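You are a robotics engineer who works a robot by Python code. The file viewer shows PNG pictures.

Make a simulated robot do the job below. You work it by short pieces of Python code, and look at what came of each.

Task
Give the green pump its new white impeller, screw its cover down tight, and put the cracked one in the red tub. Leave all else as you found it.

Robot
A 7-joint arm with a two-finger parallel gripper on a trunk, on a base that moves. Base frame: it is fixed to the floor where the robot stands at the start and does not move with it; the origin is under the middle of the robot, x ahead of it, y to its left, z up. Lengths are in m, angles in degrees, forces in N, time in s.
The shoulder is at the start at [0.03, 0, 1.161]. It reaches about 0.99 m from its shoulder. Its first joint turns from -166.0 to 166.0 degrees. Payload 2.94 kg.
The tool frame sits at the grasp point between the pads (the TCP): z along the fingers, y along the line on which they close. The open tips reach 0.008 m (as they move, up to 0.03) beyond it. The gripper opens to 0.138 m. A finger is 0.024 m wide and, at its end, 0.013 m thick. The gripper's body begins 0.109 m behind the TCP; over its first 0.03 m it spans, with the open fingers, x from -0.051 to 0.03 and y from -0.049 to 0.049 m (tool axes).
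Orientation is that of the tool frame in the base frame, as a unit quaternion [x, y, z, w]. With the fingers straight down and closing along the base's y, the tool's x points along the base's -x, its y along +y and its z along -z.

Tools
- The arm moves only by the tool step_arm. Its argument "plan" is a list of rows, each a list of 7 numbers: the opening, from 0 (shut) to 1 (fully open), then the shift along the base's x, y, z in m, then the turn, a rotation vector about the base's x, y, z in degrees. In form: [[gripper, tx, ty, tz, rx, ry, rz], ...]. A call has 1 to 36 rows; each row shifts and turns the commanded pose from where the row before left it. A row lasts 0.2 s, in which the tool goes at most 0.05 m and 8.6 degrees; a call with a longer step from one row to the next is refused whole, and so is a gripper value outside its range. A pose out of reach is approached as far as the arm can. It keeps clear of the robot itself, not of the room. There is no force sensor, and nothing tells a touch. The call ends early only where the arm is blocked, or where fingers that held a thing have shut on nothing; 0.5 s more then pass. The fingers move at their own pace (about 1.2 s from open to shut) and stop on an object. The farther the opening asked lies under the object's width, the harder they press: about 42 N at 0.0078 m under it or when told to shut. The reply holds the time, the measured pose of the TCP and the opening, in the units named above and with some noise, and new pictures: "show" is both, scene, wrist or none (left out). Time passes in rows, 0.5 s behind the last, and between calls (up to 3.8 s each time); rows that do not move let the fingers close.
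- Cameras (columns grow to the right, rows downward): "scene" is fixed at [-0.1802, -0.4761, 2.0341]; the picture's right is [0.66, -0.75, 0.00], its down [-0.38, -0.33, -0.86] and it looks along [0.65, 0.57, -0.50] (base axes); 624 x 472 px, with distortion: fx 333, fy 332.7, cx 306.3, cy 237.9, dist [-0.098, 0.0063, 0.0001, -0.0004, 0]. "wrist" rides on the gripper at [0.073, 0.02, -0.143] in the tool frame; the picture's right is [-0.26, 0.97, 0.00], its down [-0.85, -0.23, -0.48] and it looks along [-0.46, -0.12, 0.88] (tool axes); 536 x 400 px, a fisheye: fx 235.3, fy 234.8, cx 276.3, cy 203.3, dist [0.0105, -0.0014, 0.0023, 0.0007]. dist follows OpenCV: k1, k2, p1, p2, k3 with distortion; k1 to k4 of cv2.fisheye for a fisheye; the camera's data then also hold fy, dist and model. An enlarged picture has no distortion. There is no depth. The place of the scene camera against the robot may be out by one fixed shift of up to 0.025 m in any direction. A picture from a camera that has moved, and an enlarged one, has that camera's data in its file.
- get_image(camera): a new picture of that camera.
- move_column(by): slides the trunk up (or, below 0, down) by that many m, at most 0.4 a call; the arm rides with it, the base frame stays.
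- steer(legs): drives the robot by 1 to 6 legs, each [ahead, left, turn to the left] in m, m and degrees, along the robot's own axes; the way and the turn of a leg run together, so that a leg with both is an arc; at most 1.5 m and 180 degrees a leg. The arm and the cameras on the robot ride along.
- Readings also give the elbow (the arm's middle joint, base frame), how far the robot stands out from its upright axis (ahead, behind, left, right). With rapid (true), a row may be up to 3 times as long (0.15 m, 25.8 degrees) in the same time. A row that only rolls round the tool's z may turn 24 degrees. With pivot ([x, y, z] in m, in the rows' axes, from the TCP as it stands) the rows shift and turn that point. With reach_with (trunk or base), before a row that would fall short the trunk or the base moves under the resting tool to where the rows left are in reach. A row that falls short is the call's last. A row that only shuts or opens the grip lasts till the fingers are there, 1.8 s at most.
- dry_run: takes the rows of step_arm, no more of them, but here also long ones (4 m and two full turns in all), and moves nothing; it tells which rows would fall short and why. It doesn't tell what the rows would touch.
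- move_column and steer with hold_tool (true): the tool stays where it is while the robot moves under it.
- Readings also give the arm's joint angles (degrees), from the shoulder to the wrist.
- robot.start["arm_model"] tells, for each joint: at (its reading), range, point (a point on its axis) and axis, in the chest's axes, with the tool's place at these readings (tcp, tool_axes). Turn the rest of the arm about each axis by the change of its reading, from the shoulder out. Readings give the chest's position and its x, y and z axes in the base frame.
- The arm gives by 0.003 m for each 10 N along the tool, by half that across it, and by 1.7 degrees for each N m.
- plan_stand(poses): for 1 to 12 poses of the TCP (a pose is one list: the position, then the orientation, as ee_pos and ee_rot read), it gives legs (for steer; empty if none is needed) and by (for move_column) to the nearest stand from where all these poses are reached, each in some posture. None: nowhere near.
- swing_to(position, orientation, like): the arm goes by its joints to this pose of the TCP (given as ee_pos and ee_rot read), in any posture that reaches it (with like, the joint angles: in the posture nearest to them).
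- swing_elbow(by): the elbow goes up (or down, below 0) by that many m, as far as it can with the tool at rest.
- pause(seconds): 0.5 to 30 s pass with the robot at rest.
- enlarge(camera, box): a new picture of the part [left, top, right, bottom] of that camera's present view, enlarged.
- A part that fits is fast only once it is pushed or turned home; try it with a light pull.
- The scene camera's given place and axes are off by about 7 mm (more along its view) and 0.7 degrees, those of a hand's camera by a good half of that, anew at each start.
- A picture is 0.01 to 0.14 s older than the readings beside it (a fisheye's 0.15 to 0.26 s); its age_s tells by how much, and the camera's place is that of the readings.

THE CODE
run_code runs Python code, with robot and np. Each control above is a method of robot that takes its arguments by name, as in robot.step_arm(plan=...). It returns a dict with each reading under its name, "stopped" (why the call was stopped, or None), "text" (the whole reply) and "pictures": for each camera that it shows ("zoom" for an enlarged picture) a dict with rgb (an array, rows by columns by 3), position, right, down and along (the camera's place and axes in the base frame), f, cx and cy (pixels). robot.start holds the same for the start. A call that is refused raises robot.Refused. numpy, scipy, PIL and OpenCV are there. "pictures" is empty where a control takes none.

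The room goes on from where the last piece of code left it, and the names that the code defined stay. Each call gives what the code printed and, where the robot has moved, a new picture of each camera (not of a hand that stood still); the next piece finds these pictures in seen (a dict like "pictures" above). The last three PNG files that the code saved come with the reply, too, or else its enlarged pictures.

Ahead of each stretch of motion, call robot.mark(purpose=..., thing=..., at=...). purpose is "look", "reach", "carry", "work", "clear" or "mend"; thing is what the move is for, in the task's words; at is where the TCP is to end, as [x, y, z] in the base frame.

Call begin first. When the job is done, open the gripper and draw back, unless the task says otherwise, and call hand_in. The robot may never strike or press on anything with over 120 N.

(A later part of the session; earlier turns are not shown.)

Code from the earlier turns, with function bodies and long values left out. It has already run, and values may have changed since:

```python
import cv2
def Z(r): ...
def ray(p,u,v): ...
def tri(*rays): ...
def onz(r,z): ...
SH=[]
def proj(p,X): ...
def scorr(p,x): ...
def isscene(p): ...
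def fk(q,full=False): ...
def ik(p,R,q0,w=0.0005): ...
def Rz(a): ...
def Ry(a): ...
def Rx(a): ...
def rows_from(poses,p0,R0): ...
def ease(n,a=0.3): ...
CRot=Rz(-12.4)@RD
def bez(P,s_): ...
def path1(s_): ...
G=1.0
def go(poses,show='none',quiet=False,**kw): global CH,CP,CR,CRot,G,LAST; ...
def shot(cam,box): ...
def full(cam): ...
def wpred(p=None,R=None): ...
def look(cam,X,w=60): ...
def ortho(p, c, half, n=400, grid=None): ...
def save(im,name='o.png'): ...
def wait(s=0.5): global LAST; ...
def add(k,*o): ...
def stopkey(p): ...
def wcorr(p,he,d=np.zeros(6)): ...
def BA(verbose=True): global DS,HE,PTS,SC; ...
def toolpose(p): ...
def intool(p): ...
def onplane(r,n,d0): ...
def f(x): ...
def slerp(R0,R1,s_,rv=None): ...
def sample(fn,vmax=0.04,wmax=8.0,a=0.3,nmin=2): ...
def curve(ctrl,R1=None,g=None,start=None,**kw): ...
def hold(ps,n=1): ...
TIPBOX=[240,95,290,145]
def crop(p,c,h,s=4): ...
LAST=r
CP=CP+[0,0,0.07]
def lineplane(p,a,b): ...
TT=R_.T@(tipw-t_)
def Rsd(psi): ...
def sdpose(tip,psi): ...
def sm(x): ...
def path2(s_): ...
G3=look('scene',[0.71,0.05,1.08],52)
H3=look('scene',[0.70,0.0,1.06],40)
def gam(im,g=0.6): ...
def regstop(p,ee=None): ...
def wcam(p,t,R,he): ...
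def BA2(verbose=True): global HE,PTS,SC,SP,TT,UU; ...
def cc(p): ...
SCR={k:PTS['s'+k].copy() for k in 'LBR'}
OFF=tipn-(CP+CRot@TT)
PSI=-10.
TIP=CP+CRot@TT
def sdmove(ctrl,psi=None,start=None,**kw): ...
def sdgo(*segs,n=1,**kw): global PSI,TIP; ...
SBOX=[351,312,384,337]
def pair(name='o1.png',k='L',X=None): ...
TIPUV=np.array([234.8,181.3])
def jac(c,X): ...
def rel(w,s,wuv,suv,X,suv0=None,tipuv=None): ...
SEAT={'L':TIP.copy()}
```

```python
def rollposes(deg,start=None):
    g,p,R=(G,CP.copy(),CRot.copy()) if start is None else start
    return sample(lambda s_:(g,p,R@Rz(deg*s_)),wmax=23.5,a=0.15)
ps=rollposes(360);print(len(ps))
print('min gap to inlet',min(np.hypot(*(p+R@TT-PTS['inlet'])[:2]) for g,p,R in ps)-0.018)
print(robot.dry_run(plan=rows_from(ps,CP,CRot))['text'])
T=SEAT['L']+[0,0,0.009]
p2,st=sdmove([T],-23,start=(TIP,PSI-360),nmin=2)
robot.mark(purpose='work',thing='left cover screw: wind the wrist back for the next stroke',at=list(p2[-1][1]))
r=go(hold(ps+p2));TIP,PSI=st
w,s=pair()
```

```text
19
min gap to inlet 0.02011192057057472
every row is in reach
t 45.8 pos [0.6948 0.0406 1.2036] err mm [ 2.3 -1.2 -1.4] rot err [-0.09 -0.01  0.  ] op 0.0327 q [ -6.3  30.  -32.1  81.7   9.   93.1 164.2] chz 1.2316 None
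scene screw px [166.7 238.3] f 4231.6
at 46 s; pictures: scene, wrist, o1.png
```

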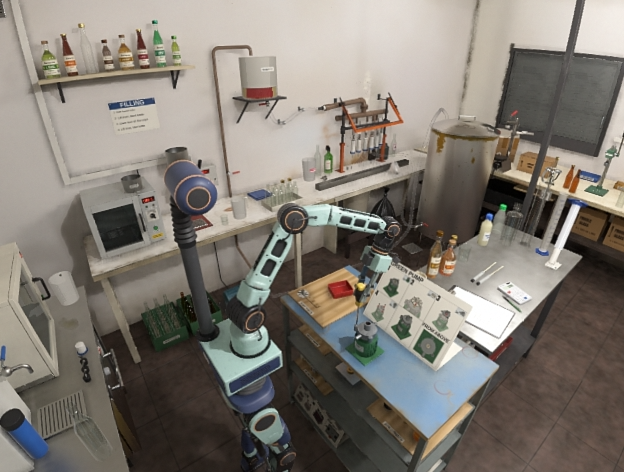

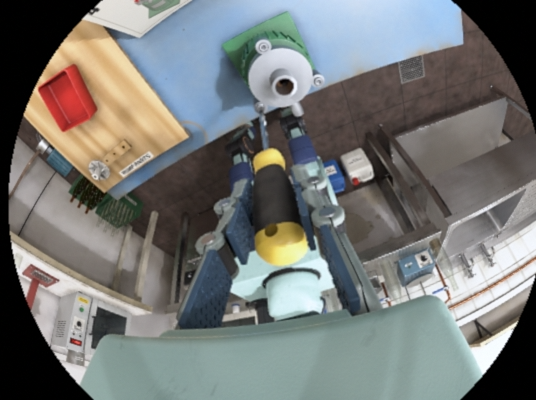

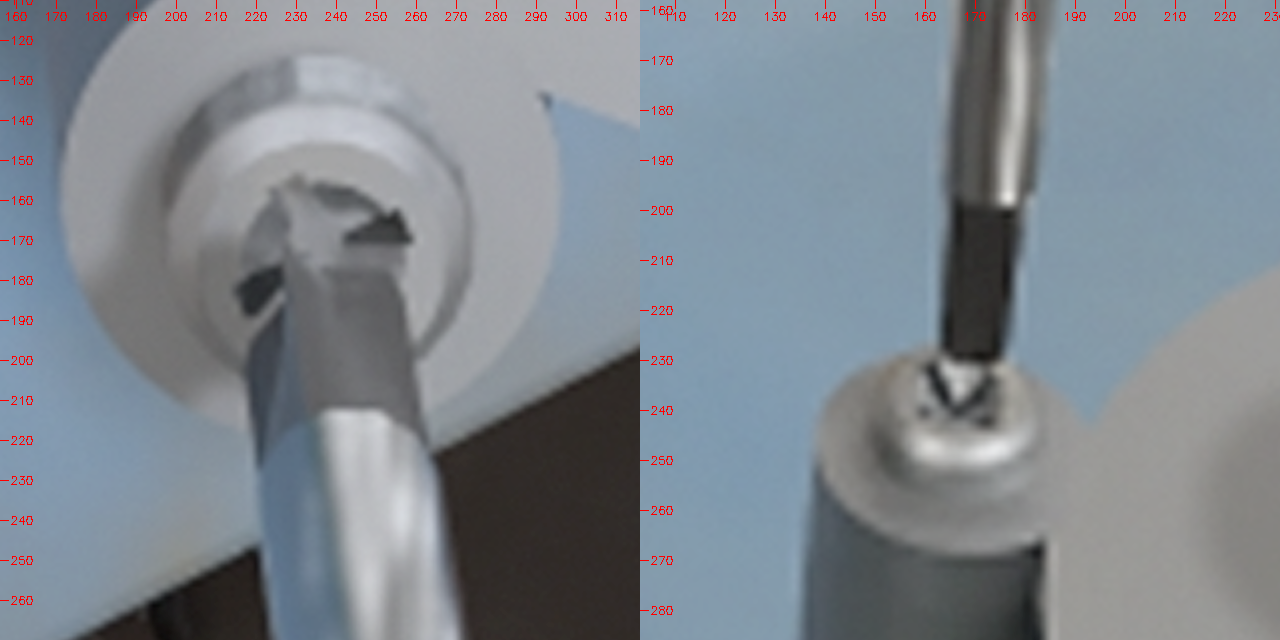

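```python
from scipy.ndimage import map_coordinates,gaussian_filter
from scipy.optimize import minimize
WS=[p for p in SH if p['cam']=='wrist' and list(p['box'])==TIPBOX];SS=[p for p in SH if p['cam']=='scene' and list(p['box'])==SBOX]
print(len(WS),len(SS))
def gray(p): return cv2.cvtColor(np.ascontiguousarray(p['rgb']),cv2.COLOR_RGB2GRAY).astype(np.float32)
def tmatch(p,ref,box,search,guess=(0,0)):
    l,t,r_,b=box;T=gray(ref)[t:b,l:r_];gx,gy=int(round(guess[0])),int(round(guess[1]))
    sx,sy=search if hasattr(search,'__len__') else (search,search)
    x0=max(0,l+gx-sx);y0=max(0,t+gy-sy)
    I=gray(p)[y0:b+gy+sy,x0:r_+gx+sx]
    M=cv2.matchTemplate(I,T,cv2.TM_CCOEFF_NORMED);j,i=np.unravel_index(M.argmax(),M.shape)
    def sub(a,b_,c): d=a-2*b_+c;return 0.5*(a-c)/d if d<0 else 0
    dx=sub(*M[j,i-1:i+2]) if 0<i<M.shape[1]-1 else 0;dy=sub(*M[j-1:j+2,i]) if 0<j<M.shape[0]-1 else 0
    return np.array([x0+i+dx-l,y0+j+dy-t]),float(M.max())
def circfit(p,c,circles,span=0.004,mask=None,cam=None,step=0.0002):
    cam=cc(p) if cam is None else cam
    im=gaussian_filter(p['rgb'].astype(np.float32),(0.8,0.8,0));a=np.linspace(0,2*np.pi,120,endpoint=False);e=np.stack([np.cos(a),np.sin(a),0*a],1)
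    J=jac(cam,c);dr=1.3/np.linalg.norm(J[:,0])
    inn=np.vstack([proj(cam,c+e*(r_-dr)+[0,0,dz]) for r_,dz in circles]);out=np.vstack([proj(cam,c+e*(r_+dr)+[0,0,dz]) for r_,dz in circles])
    def sc(d):
        sh=J[:,:2]@d;A=inn+sh;B=out+sh
        v=np.sqrt(sum((map_coordinates(im[...,k],[A[:,1],A[:,0]],order=1,mode='nearest')-map_coordinates(im[...,k],[B[:,1],B[:,0]],order=1,mode='nearest'))**2 for k in range(3)))
        if mask is not None: v=v*mask(A)
        return np.sqrt(v).mean()
    g=np.arange(-span,span+1e-9,step);best=max(((sc(np.array([x,y])),x,y) for x in g for y in g))
    o=minimize(lambda d:-sc(d*1e-3),np.array(best[1:])*1e3,method='Nelder-Mead',options=dict(xatol=0.005,fatol=1e-4,initial_simplex=np.array(best[1:])*1e3+np.array([[0,0],[.1,0],[0,.1]])))
    return c+np.r_[o.x*1e-3,0],-o.fun
def shaftmask(A): return ~((np.abs(A[:,0]-(235+0.152*(A[:,1]-181)))<26)&(A[:,1]>165))
for r_ in (0.0084,0.0085,0.0086,0.0087,0.0088): print(r_,circfit(w,SCR['L']-[0,0,0.004],[(r_,0)],0.003,shaftmask))
for r_ in (0.0042,0.0043,0.0044): print(r_,circfit(w,SCR['L']+[0,0,0.001],[(r_,0)],0.003,shaftmask))
w0=WS[-6];s0=SS[0]
e_,_=circfit(w0,SCR['L']-[0,0,0.004],[(0.0086,0)],0.003,shaftmask);print(proj(cc(w0),e_),proj(cc(w0),e_+[0,0,0.004]))
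print(tmatch(w,w0,(222,192,258,228),25),tmatch(s,s,(158,185,186,222),25))
```

```text
10 6
0.0084 (array([0.6863, 0.0435, 1.0325]), np.float64(3.4212701320648193))
0.0085 (array([0.6862, 0.0434, 1.0325]), np.float64(3.543989896774292))
0.0086 (array([0.686 , 0.0432, 1.0325]), np.float64(3.888932228088379))
0.0087 (array([0.6859, 0.0433, 1.0325]), np.float64(4.4160943031311035))
0.0088 (array([0.6859, 0.0433, 1.0325]), np.float64(4.588232040405273))
0.0042 (array([0.6876, 0.0433, 1.0375]), np.float64(3.222703695297241))
0.0043 (array([0.6874, 0.0432, 1.0375]), np.float64(3.1789324283599854))
0.0044 (array([0.6873, 0.0433, 1.0375]), np.float64(3.1055781841278076))
[224.7288 161.0934] [226.8591 174.5611]
(array([0.5713, 5.267 ]), 0.989291787147522) (array([0.0002, 0.004 ]), 0.9999995231628418)
at 46 s; pictures: none, as the robot has not moved
```

```python
W_REF=w0;S_REF=s;S_TIP=np.array([169.3,224.3]);EAR=0.00877
print(H3['f'],G3['f'])
def measure(k,w,s,X=None):
    X=SCR[k] if X is None else X
    e_,q=circfit(w,X-[0,0,0.004],[(EAR,0)],0.004,shaftmask,step=0.0003)
    wuv=proj(cc(w),e_+[0,0,0.004])
    dt,q1=tmatch(w,W_REF,(222,192,258,228),40)
    gs=proj(cc(s),TIP+OFF)-S_TIP
    ds,q2=tmatch(s,S_REF,(160,185,184,218),25,gs)
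    print('ear q %.1f tipshift'%q,dt.round(1),'q %.2f scene tip'%q1,(S_TIP+ds).round(1),'q %.2f'%q2)
    return rel(w,s,wuv,S_TIP+ds,X,tipuv=TIPUV+dt)
d=measure('L',w,s)
for a,b in zip(WS[-6:-1],SS[:-1]): measure('L',a,b)
```

```text
4231.6 3904.5
ear q 4.6 tipshift [0.6 5.3] q 0.99 scene tip [169.3 224.3] q 1.00
tip-screw mm [ 0.78 -0.05  5.5 ] res [-0.   0.   0.1  0. ]
ear q 4.8 tipshift [-0.  0.] q 1.00 scene tip [168.6 236.3] q 0.96
tip-screw mm [-0.51 -0.75  1.88] res [ 0.1 -0.2 -0.4 -0.2]
ear q 4.9 tipshift [ 0.1 -0.5] q 0.99 scene tip [166.2 240.9] q 0.96
tip-screw mm [-0.14 -0.1  -1.06] res [-0.1  0.1  0.3  0.2]
ear q 11.6 tipshift [24.3 -2.2] q 0.65 scene tip [164.9 239. ] q 0.77
tip-screw mm [ 3.28  0.13 -1.52] res [-2.2 -2.2  7.1 -3.1]
ear q 4.9 tipshift [ 0.2 -1.1] q 0.99 scene tip [166.  238.2] q 0.94
tip-screw mm [-0.13 -0.09  0.03] res [-0.2  0.3  0.7  0.4]
ear q 4.8 tipshift [-0.2  5. ] q 0.97 scene tip [172.7 209.3] q 0.95
tip-screw mm [ 1.48 -0.8  11.69] res [-0.4  0.5  1.2  0.7]
at 46 s; pictures: none, as the robot has not moved
```

```python
def unscrew(k,d,rise,press=0.0025,psi1=339,lift=0.012,show=True):
    # d: measured tip minus tight head top; rise: how far the screw already stands out
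    T=TIP+np.array([-0.00014,-0.0001,-0.00106+rise-press])-d
    up=(psi1-PSI)/360*0.001
    robot.mark(purpose='work',thing={'L':'left','B':'far','R':'right'}[k]+' cover screw: unscrew',at=list(sdpose(T,psi1)[1]))
    H=np.r_[T[:2],TIP[2]]
    sdgo(([H,H,T],None,dict(nmin=4)),([T+[0,0,up]],psi1,dict(wmax=8.5,a=0.06)),([T+[0,0,up+lift]],None,dict(nmin=3)),quiet=True)
    SEAT[k]=T+[0,0,up];print('t',LAST['time'],'seat',SEAT[k],LAST['joint angles'])
    return pair(k=k)
w,s=unscrew('L',d,0.001)
d=measure('L',w,s)
```

```text
t 57.1 seat [0.6839 0.045  1.0362] [41.7, 31.3, 39.7, 81.5, -18.7, 95.7, -172.1]
scene screw px [166.7 238.3] f 4231.6
ear q 4.7 tipshift [-1.4 -5.7] q 0.94 scene tip [175.6 217.4] q 0.98
tip-screw mm [ 2.07 -1.4   8.37] res [-0.1  0.1  0.2  0.1]
at 57 s; pictures: scene, wrist, o1.png
```

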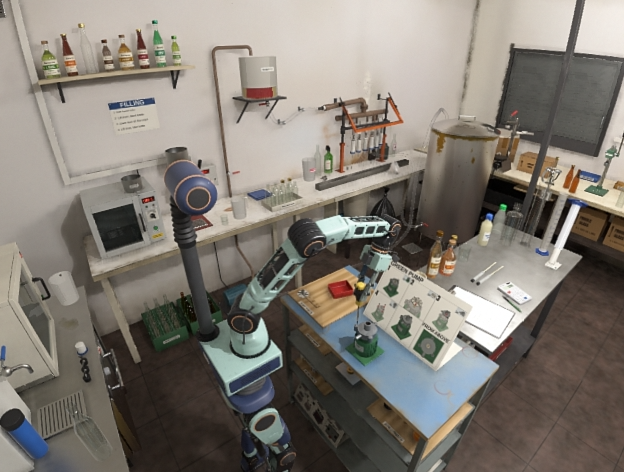

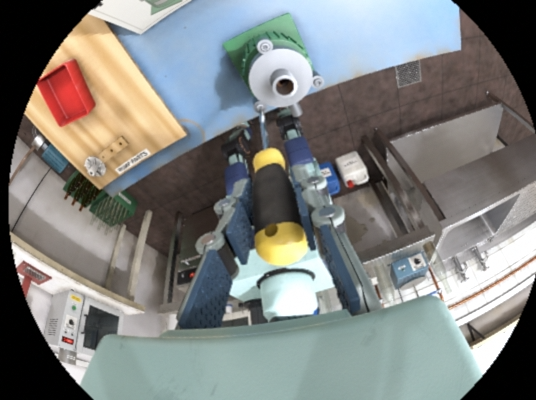

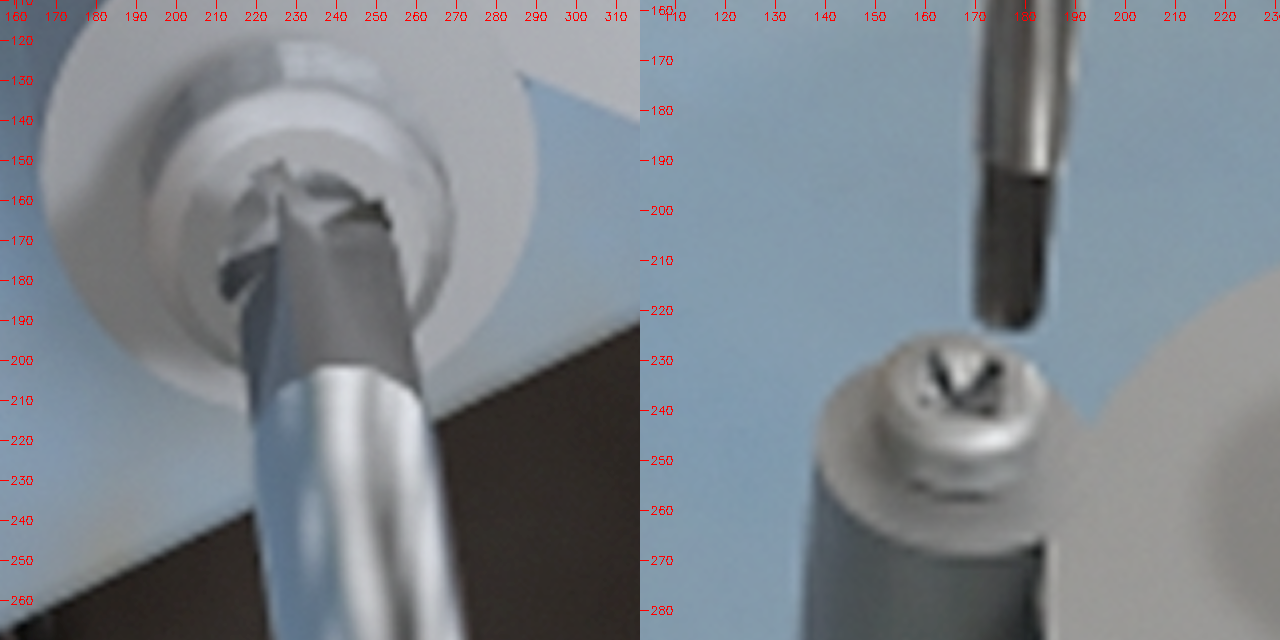

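```python
HEAD_REF=SS[4]  # after one turn, tip lifted
def headrise(k,s):
    c=proj(cc(s),SCR[k])-proj(cc(s),SCR['L']);J=jac(cc(s),SCR[k])
    dd,q=tmatch(s,HEAD_REF,(154,231,181,251),(8,14),c+[0,-4]);dd=dd-c
    print('head shift',dd.round(1),'q %.2f rise mm %.2f'%(q,1+dd[1]/J[1,2]*1e3));return 0.001+dd[1]/J[1,2]
headrise('L',s)
NAME={'L':'left','B':'far','R':'right'}
def windback(k,psi=-23,h=0.007,deg=360):
    global TIP,PSI
    ps=rollposes(deg)
    p2,st=sdmove([SEAT[k]+[0,0,h]],psi,start=(TIP,PSI-deg),nmin=2)
    robot.mark(purpose='work',thing=NAME[k]+' cover screw: wind the wrist back for the next stroke',at=list(p2[-1][1]))
    go(hold(ps+p2),quiet=True);TIP,PSI=st
    w,s=pair('o0.png',k);return measure(k,w,s)
d=windback('L')
assert np.hypot(d[0],d[1])<0.003
w,s=unscrew('L',d,0.002)
d=measure('L',w,s);headrise('L',s)
```

```text
head shift [ 0.5 -2.2] q 0.89 rise mm 1.96
scene screw px [166.7 238.3] f 4231.6
ear q 4.6 tipshift [-0.8 -5.6] q 0.98 scene tip [172.6 230.2] q 0.94
tip-screw mm [ 1.08 -1.49  3.51] res [-0.2  0.3  0.7  0.4]
t 73.2 seat [0.6827 0.0463 1.0391] [41.8, 30.6, 39.5, 81.8, -18.1, 95.8, -172.5]
scene screw px [166.7 238.3] f 4231.6
ear q 5.1 tipshift [-1.  -8.7] q 0.95 scene tip [169.3 209.2] q 0.99
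tip-screw mm [ 0.79  0.23 11.72] res [-0.2  0.2  0.6  0.4]
head shift [ 0.7 -4.4] q 0.94 rise mm 2.92
at 73 s; pictures: scene, wrist, o0.png, o1.png
```

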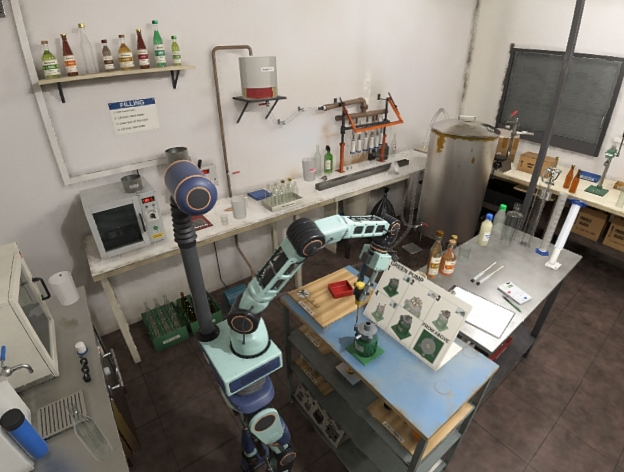

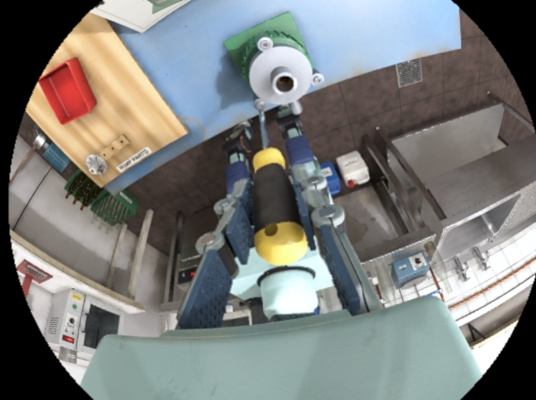

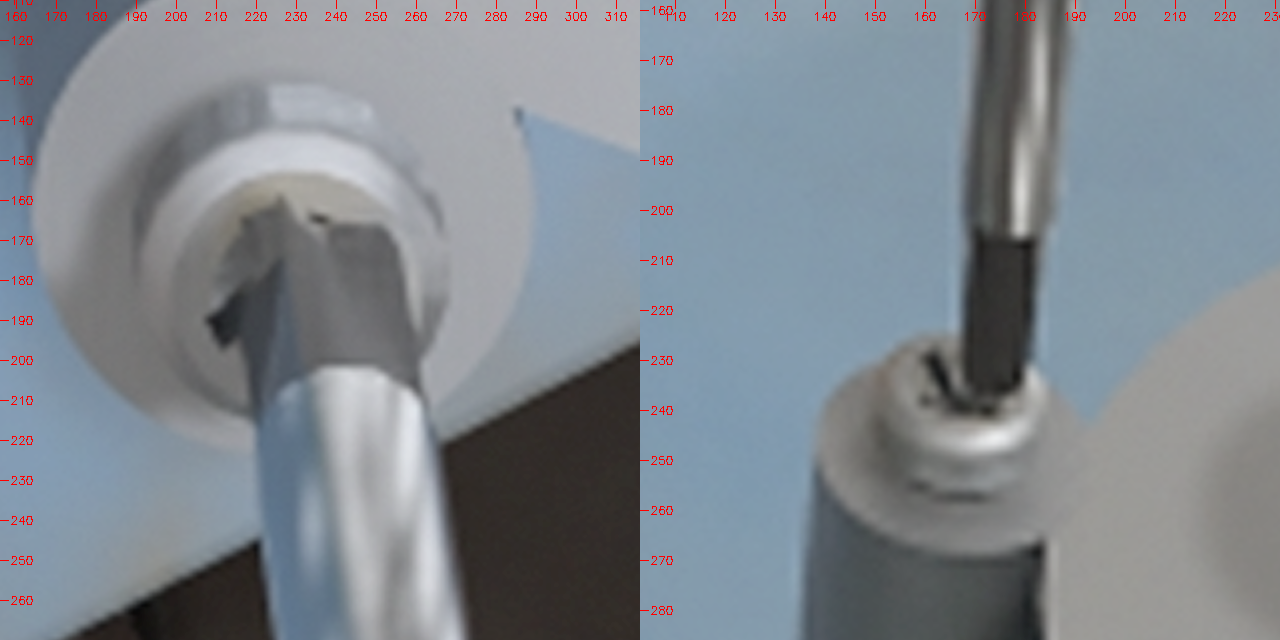

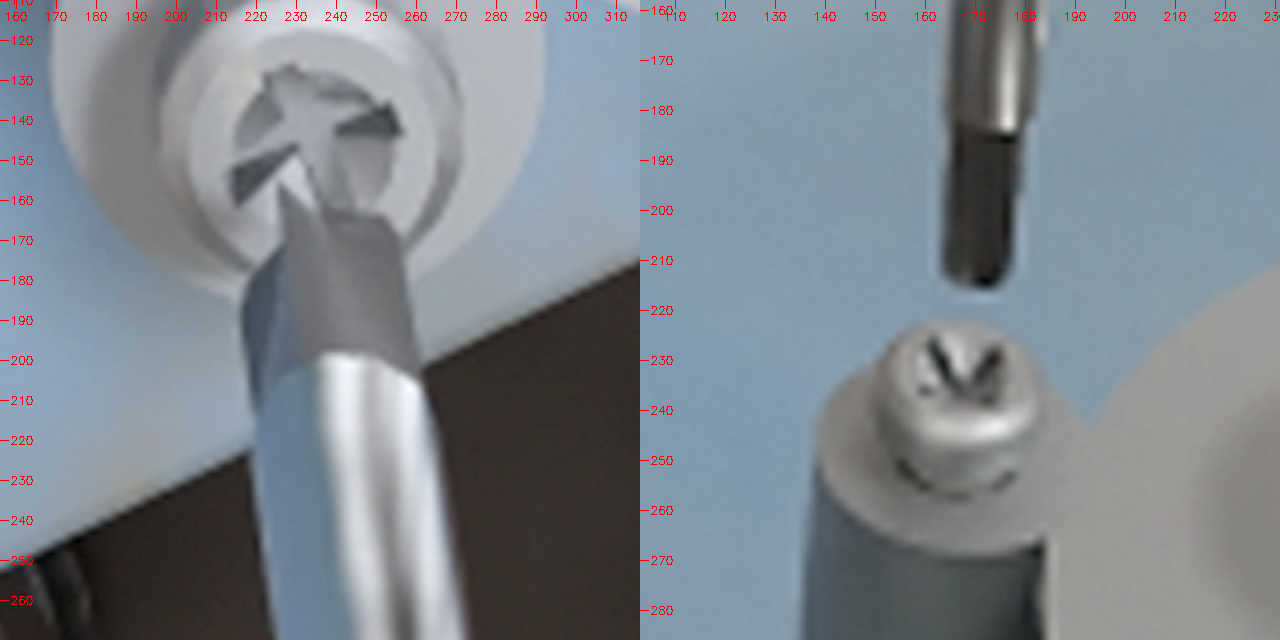

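```python
d=windback('L',h=0.008)
assert np.hypot(d[0],d[1])<0.003
w,s=unscrew('L',d,0.003)
d=measure('L',w,s);headrise('L',s)
```

```text
scene screw px [166.7 238.3] f 4231.6
ear q 4.7 tipshift [-0.6 -8.7] q 0.97 scene tip [169.1 226.1] q 0.99
tip-screw mm [-0.26 -0.18  5.93] res [ 0.4 -0.5 -1.2 -0.7]
t 89.1 seat [0.6828 0.0464 1.0416] [41.8, 30.7, 39.3, 81.7, -18.1, 95.8, -172.7]
scene screw px [166.7 238.3] f 4231.6
ear q 4.9 tipshift [-0.9 -7.8] q 0.96 scene tip [169.8 210.4] q 0.95
tip-screw mm [-0.34 -0.33 12.63] res [ 0.1 -0.1 -0.2 -0.1]
head shift [ 0.8 -7. ] q 0.93 rise mm 4.03
at 89 s; pictures: scene, wrist, o0.png, o1.png
```

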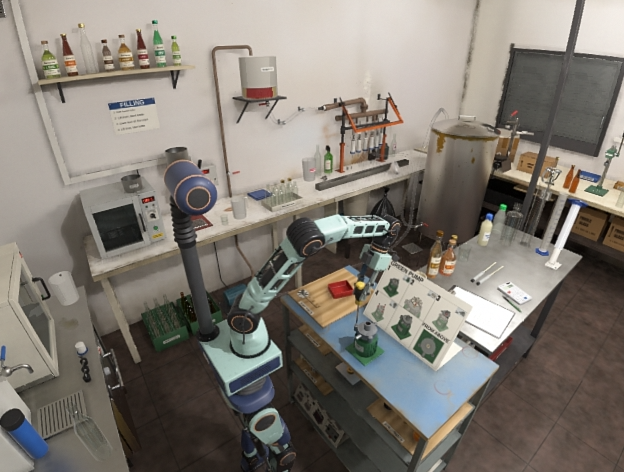

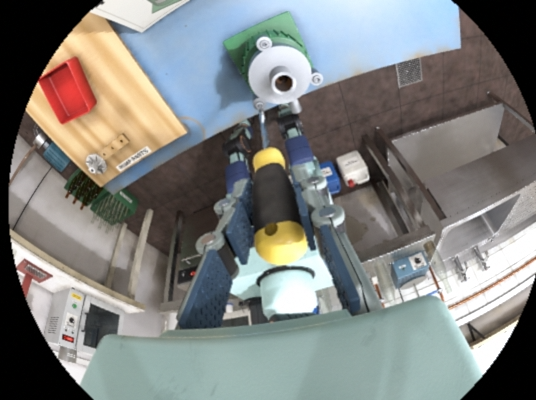

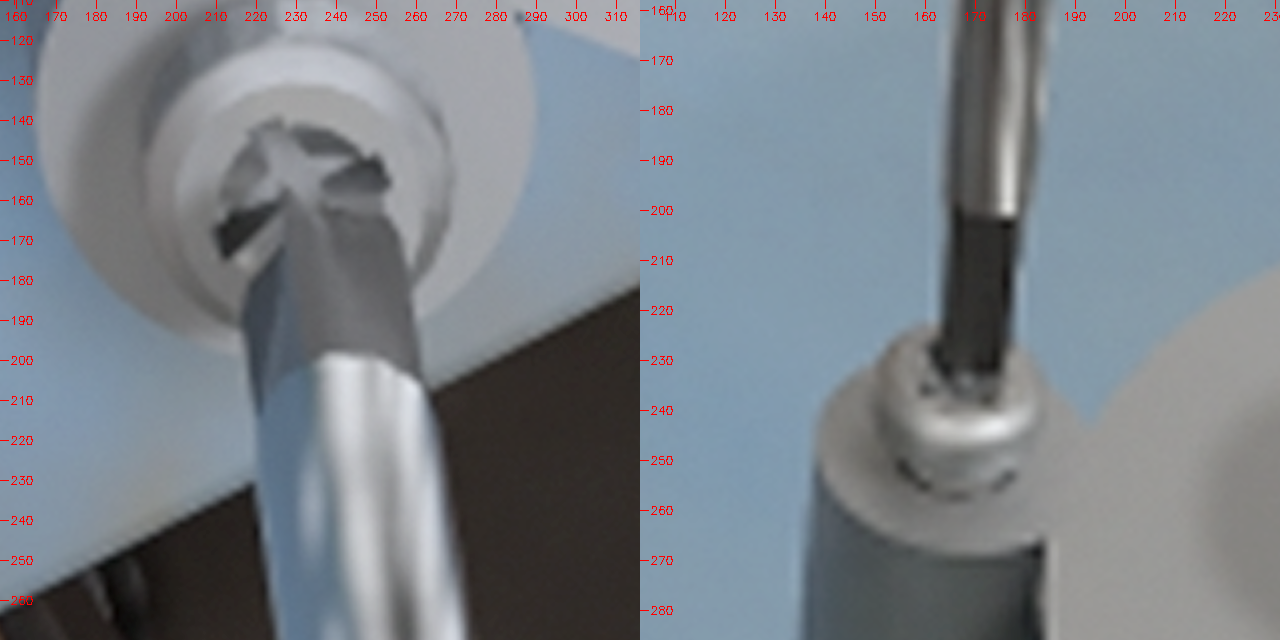

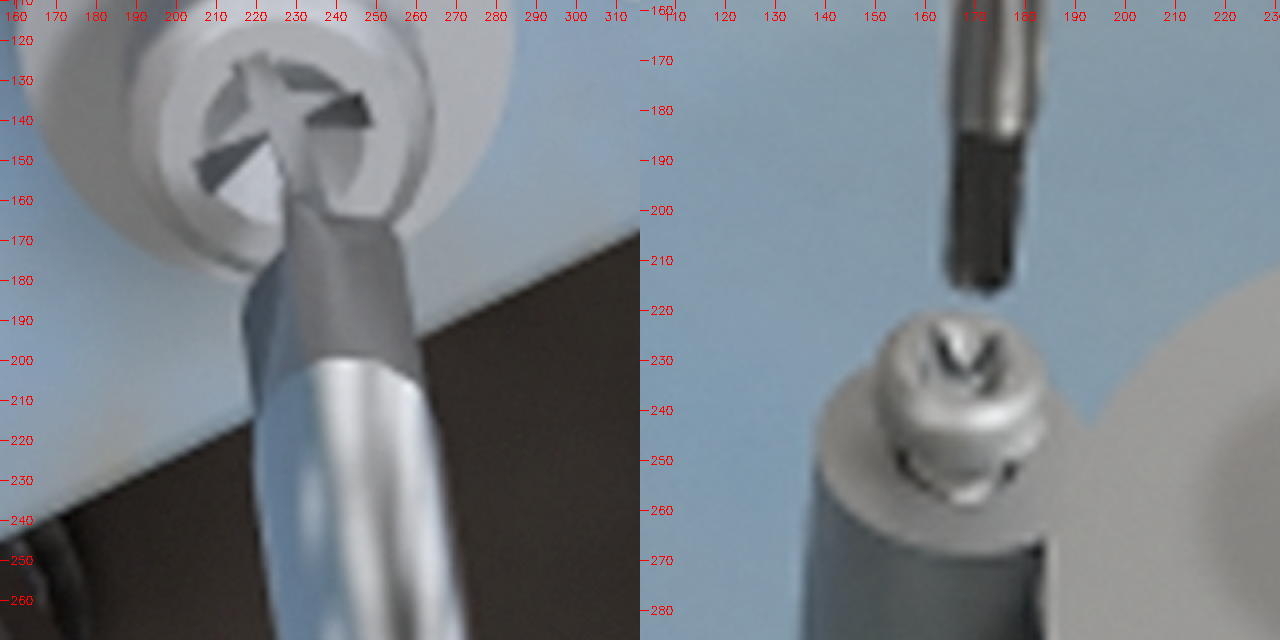

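```python
def pair(name='o1.png',k='L',X=None):
    w=shot('wrist',TIPBOX);s=shot('scene',SBOX)
    X=SCR[k] if X is None else X
    c=proj(cc(s),X).round().astype(int)
    save(np.hstack([gam(crop(w,(236,170),80,3),0.8),gam(crop(s,(c[0],c[1]-16),48,5),0.8)]),name)
    return w,s
d=windback('L',h=0.008)
assert np.hypot(d[0],d[1])<0.003
w,s=unscrew('L',d,0.004)
d=measure('L',w,s);headrise('L',s)
```

```text
ear q 5.0 tipshift [ 0.8 -7.3] q 0.97 scene tip [167.1 218. ] q 0.96
tip-screw mm [-0.33  0.43  8.88] res [ 0.1 -0.1 -0.4 -0.2]
t 105.0 seat [0.683  0.0459 1.0422] [42.4, 31.3, 40.6, 81.4, -18.8, 96.2, -171.7]
ear q 4.9 tipshift [ -1.5 -10.9] q 0.91 scene tip [175.2 211. ] q 0.98
tip-screw mm [ 1.38 -1.86 11.7 ] res [-0.4  0.5  1.2  0.7]
head shift [ 0.5 -7.7] q 0.88 rise mm 4.33
at 105 s; pictures: scene, wrist, o0.png, o1.png
```

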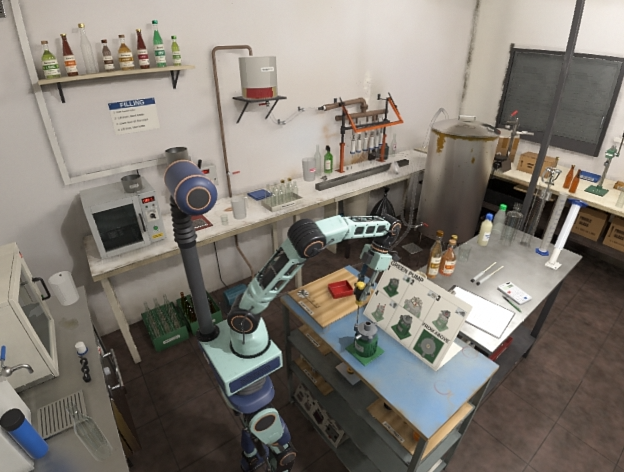

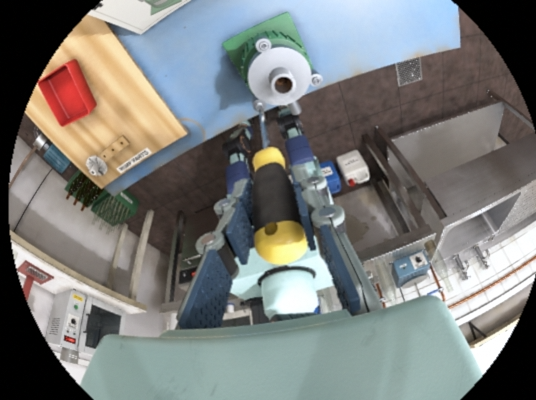

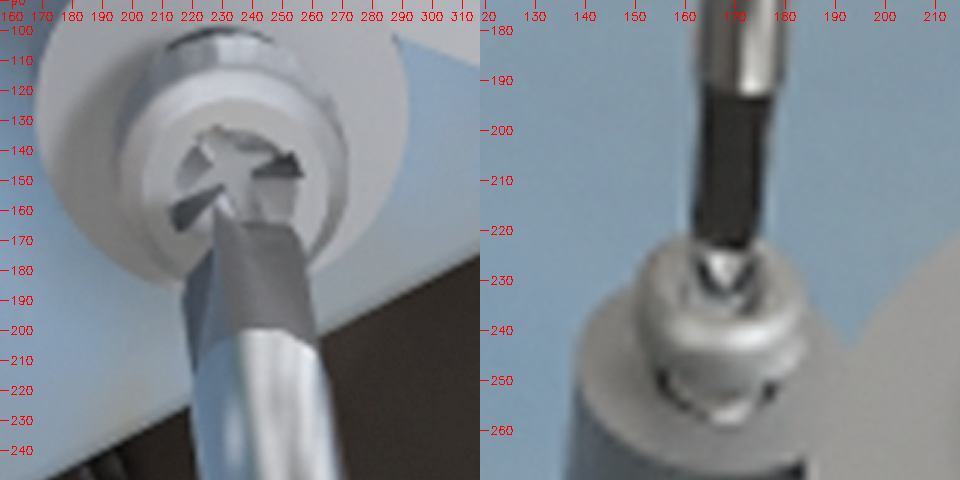

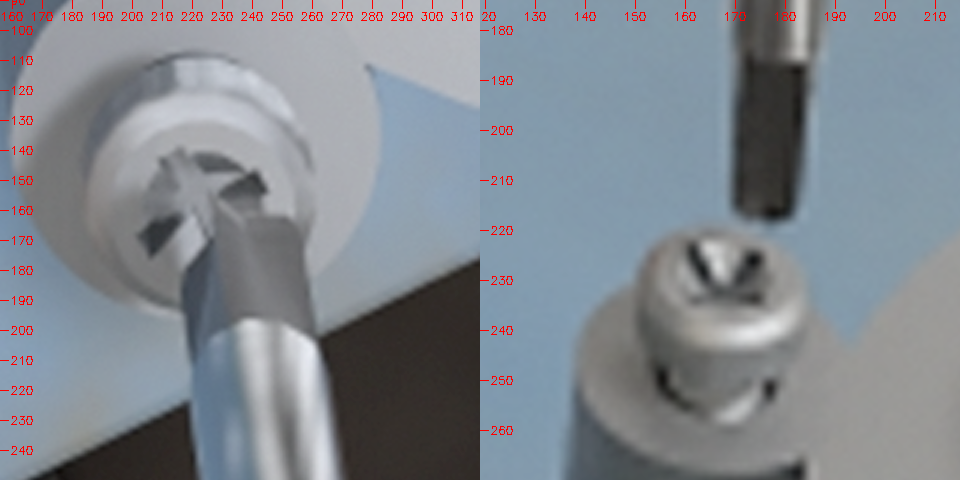

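```python
def nextscrew(k0,k1,psi=-21,h=0.006,deg=360,rise0=0.005,rise1=0.0):
    global TIP,PSI
    T=SEAT[k0]-[0,0,rise0]+SCR[k1]-SCR[k0]+[0,0,rise1+0.0035+h]
    m=(SCR[k0]+SCR[k1])/2-PTS['inlet'];m[2]=0;m=PTS['inlet']+m/np.linalg.norm(m)*0.075;m[2]=T[2]+0.012
    ps=rollposes(deg)
    p2,st=sdmove([m,T],psi,start=(TIP,PSI-deg),vmax=0.02)
    robot.mark(purpose='reach',thing=NAME[k1]+' cover screw with the screwdriver',at=list(p2[-1][1]))
    go(hold(ps+p2));TIP,PSI=st
    return pair('o0.png',k1)
w,s=nextscrew('L','B')
d=measure('B',w,s)
```

```text
t 110.7 pos [ 0.7504 -0.0127  1.2036] err mm [-0.1 -3.6 -4.9] rot err [-0.24 -0.15 -0.19] op 0.0327 q [  2.1  43.  -29.5  59.7  11.6 101.6 160.9] chz 1.2306 None
ear q 6.9 tipshift [ -1.5 -10.2] q 0.76 scene tip [414.4 209.5] q 0.84
tip-screw mm [-1.54 -1.53  4.15] res [ 0.6 -0.7 -1.8 -1.1]
at 111 s; pictures: scene, wrist, o0.png
```

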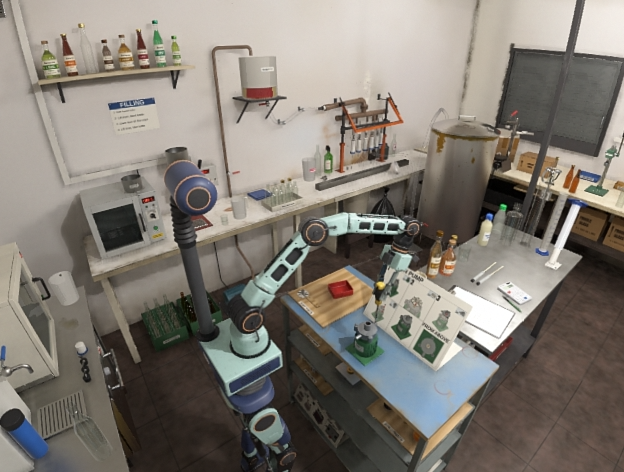

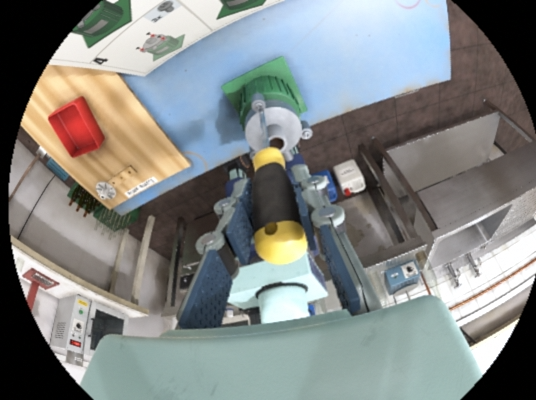

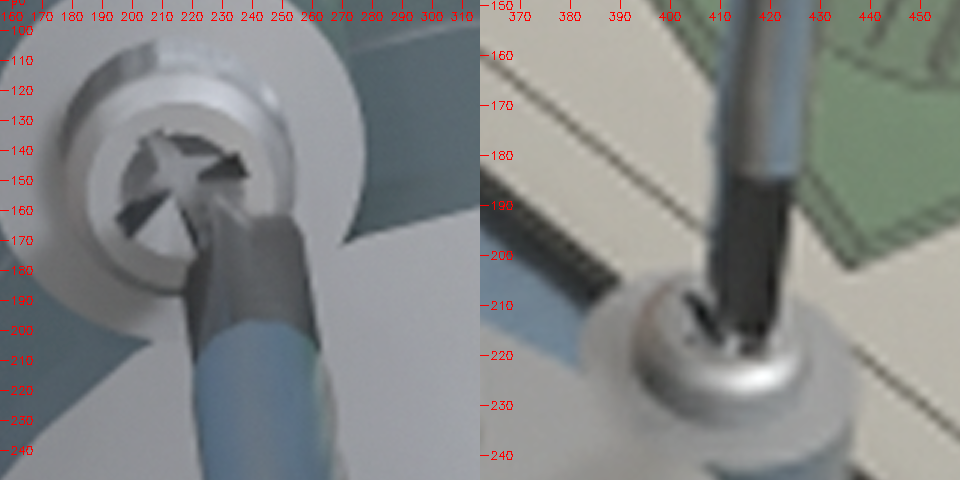

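```python
SUV0={}
for k in 'LBR':
    e_,q=circfit(SS[4],SCR[k]-[0,0,0.004],[(EAR,0)],0.002)
    SUV0[k]=proj(cc(SS[4]),e_+[0,0,0.004]);print(k,SUV0[k],proj(cc(SS[4]),SCR[k]),q)
for k in 'BR': headrise(k,SS[4])
def seat(k,d,rise,press=0.0035,psi=None):
    T=TIP+np.array([-0.00014,-0.0001,-0.00106+rise-press])-d;H=np.r_[T[:2],TIP[2]]
    robot.mark(purpose='work',thing=NAME[k]+' cover screw: seat the screwdriver',at=list(sdpose(T,PSI)[1]))
    sdgo(([H,H,T],psi,dict(nmin=5)));SEAT[k]=T
    return pair(k=k)
w,s=seat('B',d,0.0)
d=measure('B',w,s)
```

```text
L [166.6305 239.3425] [166.7069 238.3132] 5.351934909820557
B [410.7784 213.2783] [409.8177 212.9848] 5.959985733032227
R [353.7506 390.5532] [352.7265 390.3552] 8.045665740966797
head shift [0.5 2. ] q 0.85 rise mm 0.13
head shift [0.6 2. ] q 0.86 rise mm 0.13
t 112.0 pos [ 0.7522 -0.009   1.1976] err mm [ 0.3 -1.3 -2.2] rot err [-0.31  0.11 -0.76] op 0.0327 q [  1.8  43.5 -29.5  59.7  11.9 101.3 161.6] chz 1.2308 None
ear q 7.0 tipshift [ -1.4 -10.1] q 0.77 scene tip [411.2 213.7] q 0.85
tip-screw mm [ 0.55  0.19 -0.54] res [ 0.4 -0.4 -1.1 -0.7]
at 112 s; pictures: scene, wrist, o1.png
```

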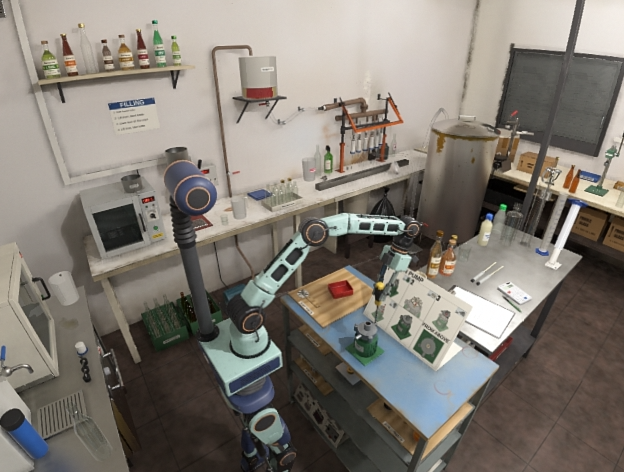

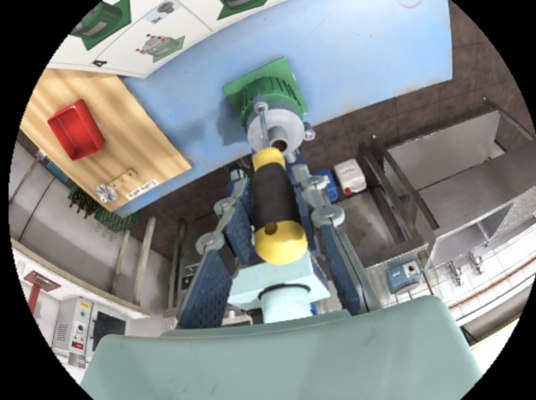

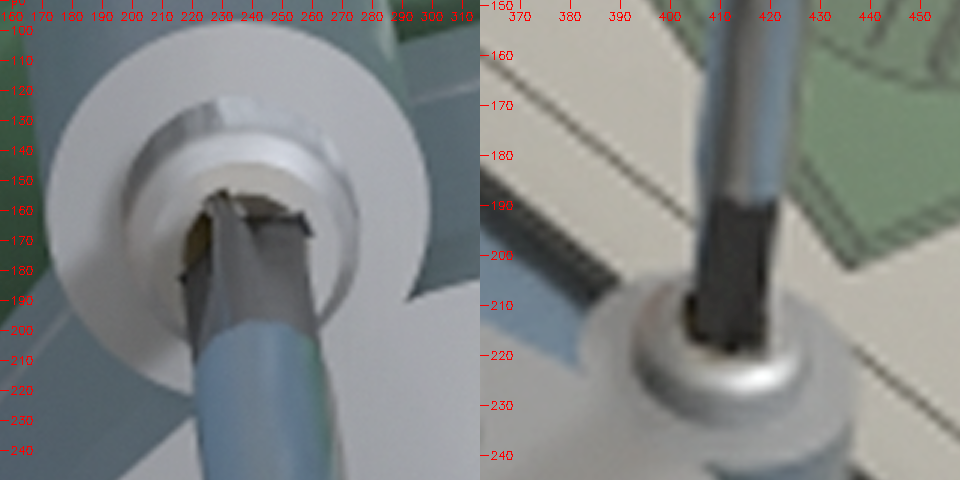

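```python
DSEAT={'L':np.array([-0.00014,-0.0001,-0.00106]),'B':d.copy()}
def unscrew(k,d,rise,press=0.003,psi1=339,lift=0.013):
    T=TIP.copy() if d is None else TIP+DSEAT[k]+[0,0,rise-press]-d
    up=(psi1-PSI)/360*0.001
    robot.mark(purpose='work',thing=NAME[k]+' cover screw: unscrew',at=list(sdpose(T,psi1)[1]))
    H=np.r_[T[:2],TIP[2]]
    segs=[] if d is None else [([H,H,T],None,dict(nmin=4))]
    sdgo(*segs,([T+[0,0,up]],psi1,dict(wmax=8.5,a=0.06)),([T+[0,0,up+lift]],None,dict(nmin=3)),quiet=True)
    SEAT[k]=T+[0,0,up];print('t',LAST['time'],'seat',SEAT[k],LAST['joint angles'])
    return pair(k=k)
w,s=unscrew('B',None,0)
d=measure('B',w,s);h=headrise('B',s)
ps=rollposes(360);tp=np.array([p+R@TT for g,p,R in ps])-TIP+SCR['B']+d
print('gap inlet',(np.hypot(*(tp-PTS['inlet'])[:,:2].T)-0.018).round(3));print((tp[:,2]-SCR['L'][2]).round(3))
print(robot.dry_run(plan=rows_from(ps,CP,CRot))['text'])
```

```text
t 122.6 seat [ 0.7441 -0.0047  1.039 ] [37.1, 46.4, 42.9, 58.2, -28.1, 106.4, -172.8]
ear q 6.5 tipshift [-1.1 -9.2] q 0.83 scene tip [412.9 187.6] q 0.82
tip-screw mm [2.64 1.69 8.18] res [ 0.3 -0.3 -0.9 -0.5]
head shift [ 1.2 -0.5] q 0.88 rise mm 1.21
gap inlet [0.029 0.028 0.026 0.026 0.026 0.026 0.027 0.028 0.03  0.033 0.036 0.039 0.041 0.041 0.039 0.036 0.032 0.03  0.03 ]
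[0.008 0.009 0.012 0.017 0.024 0.031 0.038 0.043 0.046 0.046 0.043 0.038 0.031 0.024 0.017 0.012 0.009 0.008 0.008]
every row is in reach
at 123 s; pictures: scene, wrist, o1.png
```

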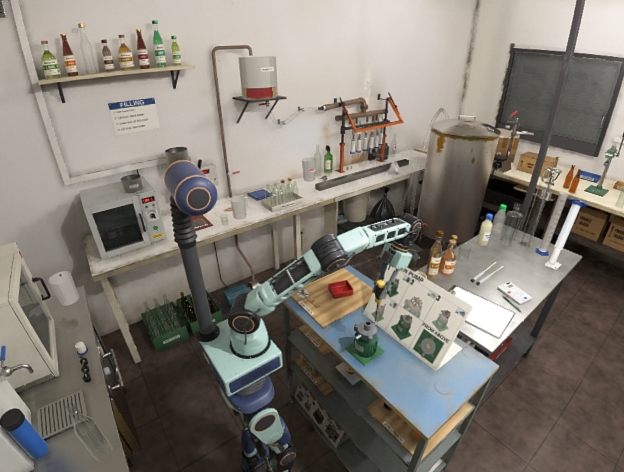

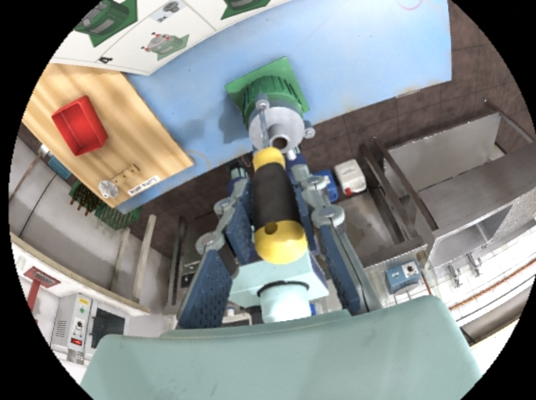

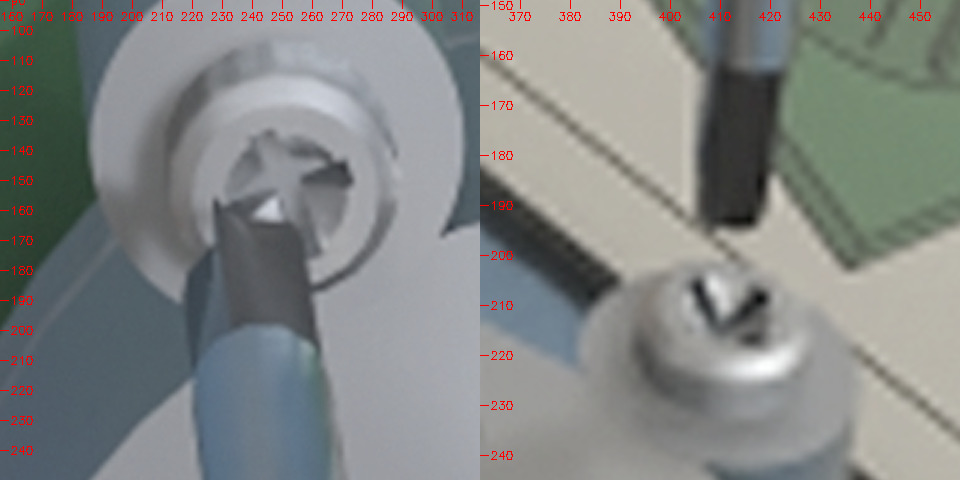

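```python
for n in (1,2):
    d=windback('B',psi=-24,h=0.010)
    assert np.hypot(*(d-DSEAT['B'])[:2])<0.004 and d[2]>0.001*n+0.001
    w,s=unscrew('B',d,0.001*n)
    h=headrise('B',s)
    assert abs(h-0.001*(n+1))<0.0005
```

```text
ear q 6.5 tipshift [-2.6 -9.1] q 0.83 scene tip [411.3 195.3] q 0.82
tip-screw mm [1.73 1.47 5.69] res [ 0.3 -0.4 -1.  -0.6]
t 138.5 seat [ 0.743  -0.006   1.0418] [37.8, 46.2, 43.9, 58.7, -28.7, 106.4, -172.5]
head shift [ 1.4 -2.5] q 0.85 rise mm 2.09
ear q 6.7 tipshift [-1.9 -8. ] q 0.76 scene tip [417.4 198.1] q 0.81
tip-screw mm [ 0.12 -1.27  7.69] res [ 0.6 -0.7 -1.7 -1.1]
t 154.5 seat [ 0.7434 -0.0045  1.0436] [37.8, 46.5, 44.6, 58.1, -29.4, 107.0, -172.7]
head shift [ 1.7 -5. ] q 0.84 rise mm 3.17
at 155 s; pictures: scene, wrist, o0.png, o1.png
```

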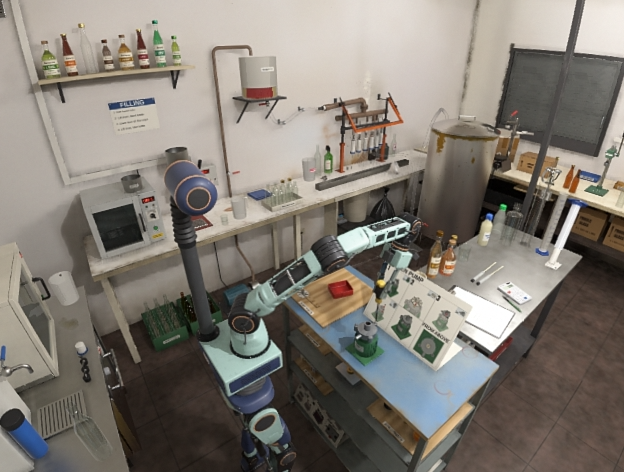

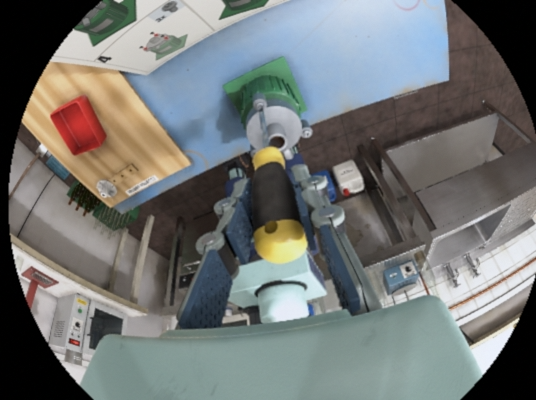

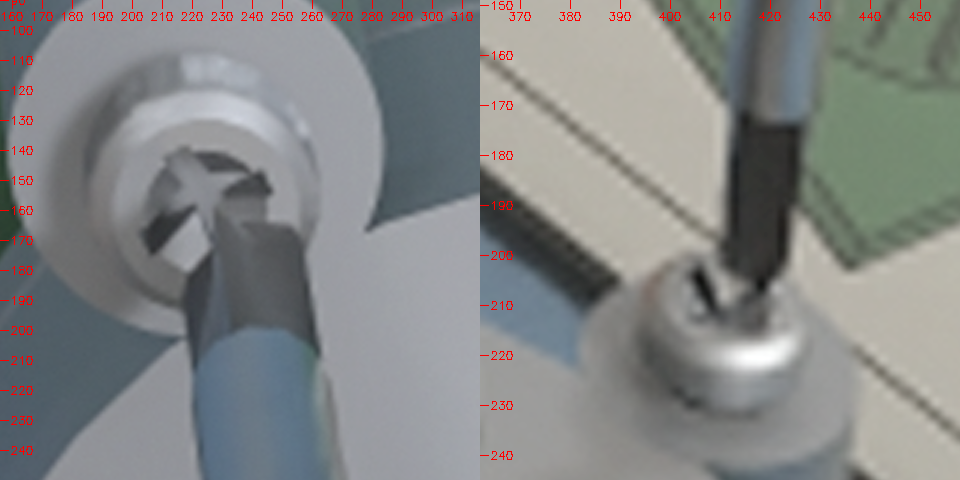

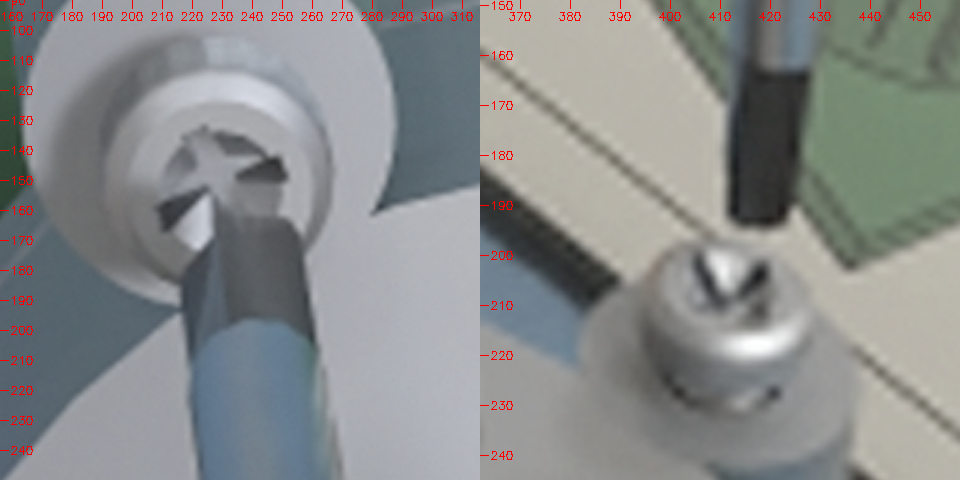

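```python
for n in (3,4):
    d=windback('B',psi=-23,h=0.010)
    assert np.hypot(*(d-DSEAT['B'])[:2])<0.004 and d[2]>0.001*n+0.001
    w,s=unscrew('B',d,0.001*n)
    h=headrise('B',s)
    if n==3: assert abs(h-0.001*(n+1))<0.0005
d=measure('B',w,s)
```

```text
ear q 6.6 tipshift [ -2.2 -10.5] q 0.81 scene tip [412.3 193.5] q 0.81
tip-screw mm [0.66 1.3  7.83] res [ 0.9 -1.  -2.6 -1.6]
t 170.2 seat [ 0.7433 -0.0056  1.0462] [37.6, 46.4, 44.0, 57.8, -29.1, 107.1, -172.7]
head shift [ 2.  -7.2] q 0.84 rise mm 4.12
ear q 6.7 tipshift [ -2.6 -10.2] q 0.75 scene tip [417.  191.5] q 0.83
tip-screw mm [ 0.97 -0.49  9.32] res [ 0.5 -0.6 -1.5 -0.9]
t 186.2 seat [ 0.7428 -0.005   1.0484] [37.0, 46.2, 43.2, 57.6, -28.7, 107.1, -172.8]
head shift [ 2.6 -7.3] q 0.83 rise mm 4.19
ear q 6.5 tipshift [ -3.4 -12.4] q 0.75 scene tip [420.  179.3] q 0.81
tip-screw mm [ 2.17 -1.17 13.61] res [-0.2  0.3  0.7  0.4]
at 186 s; pictures: scene, wrist, o0.png, o1.png
```

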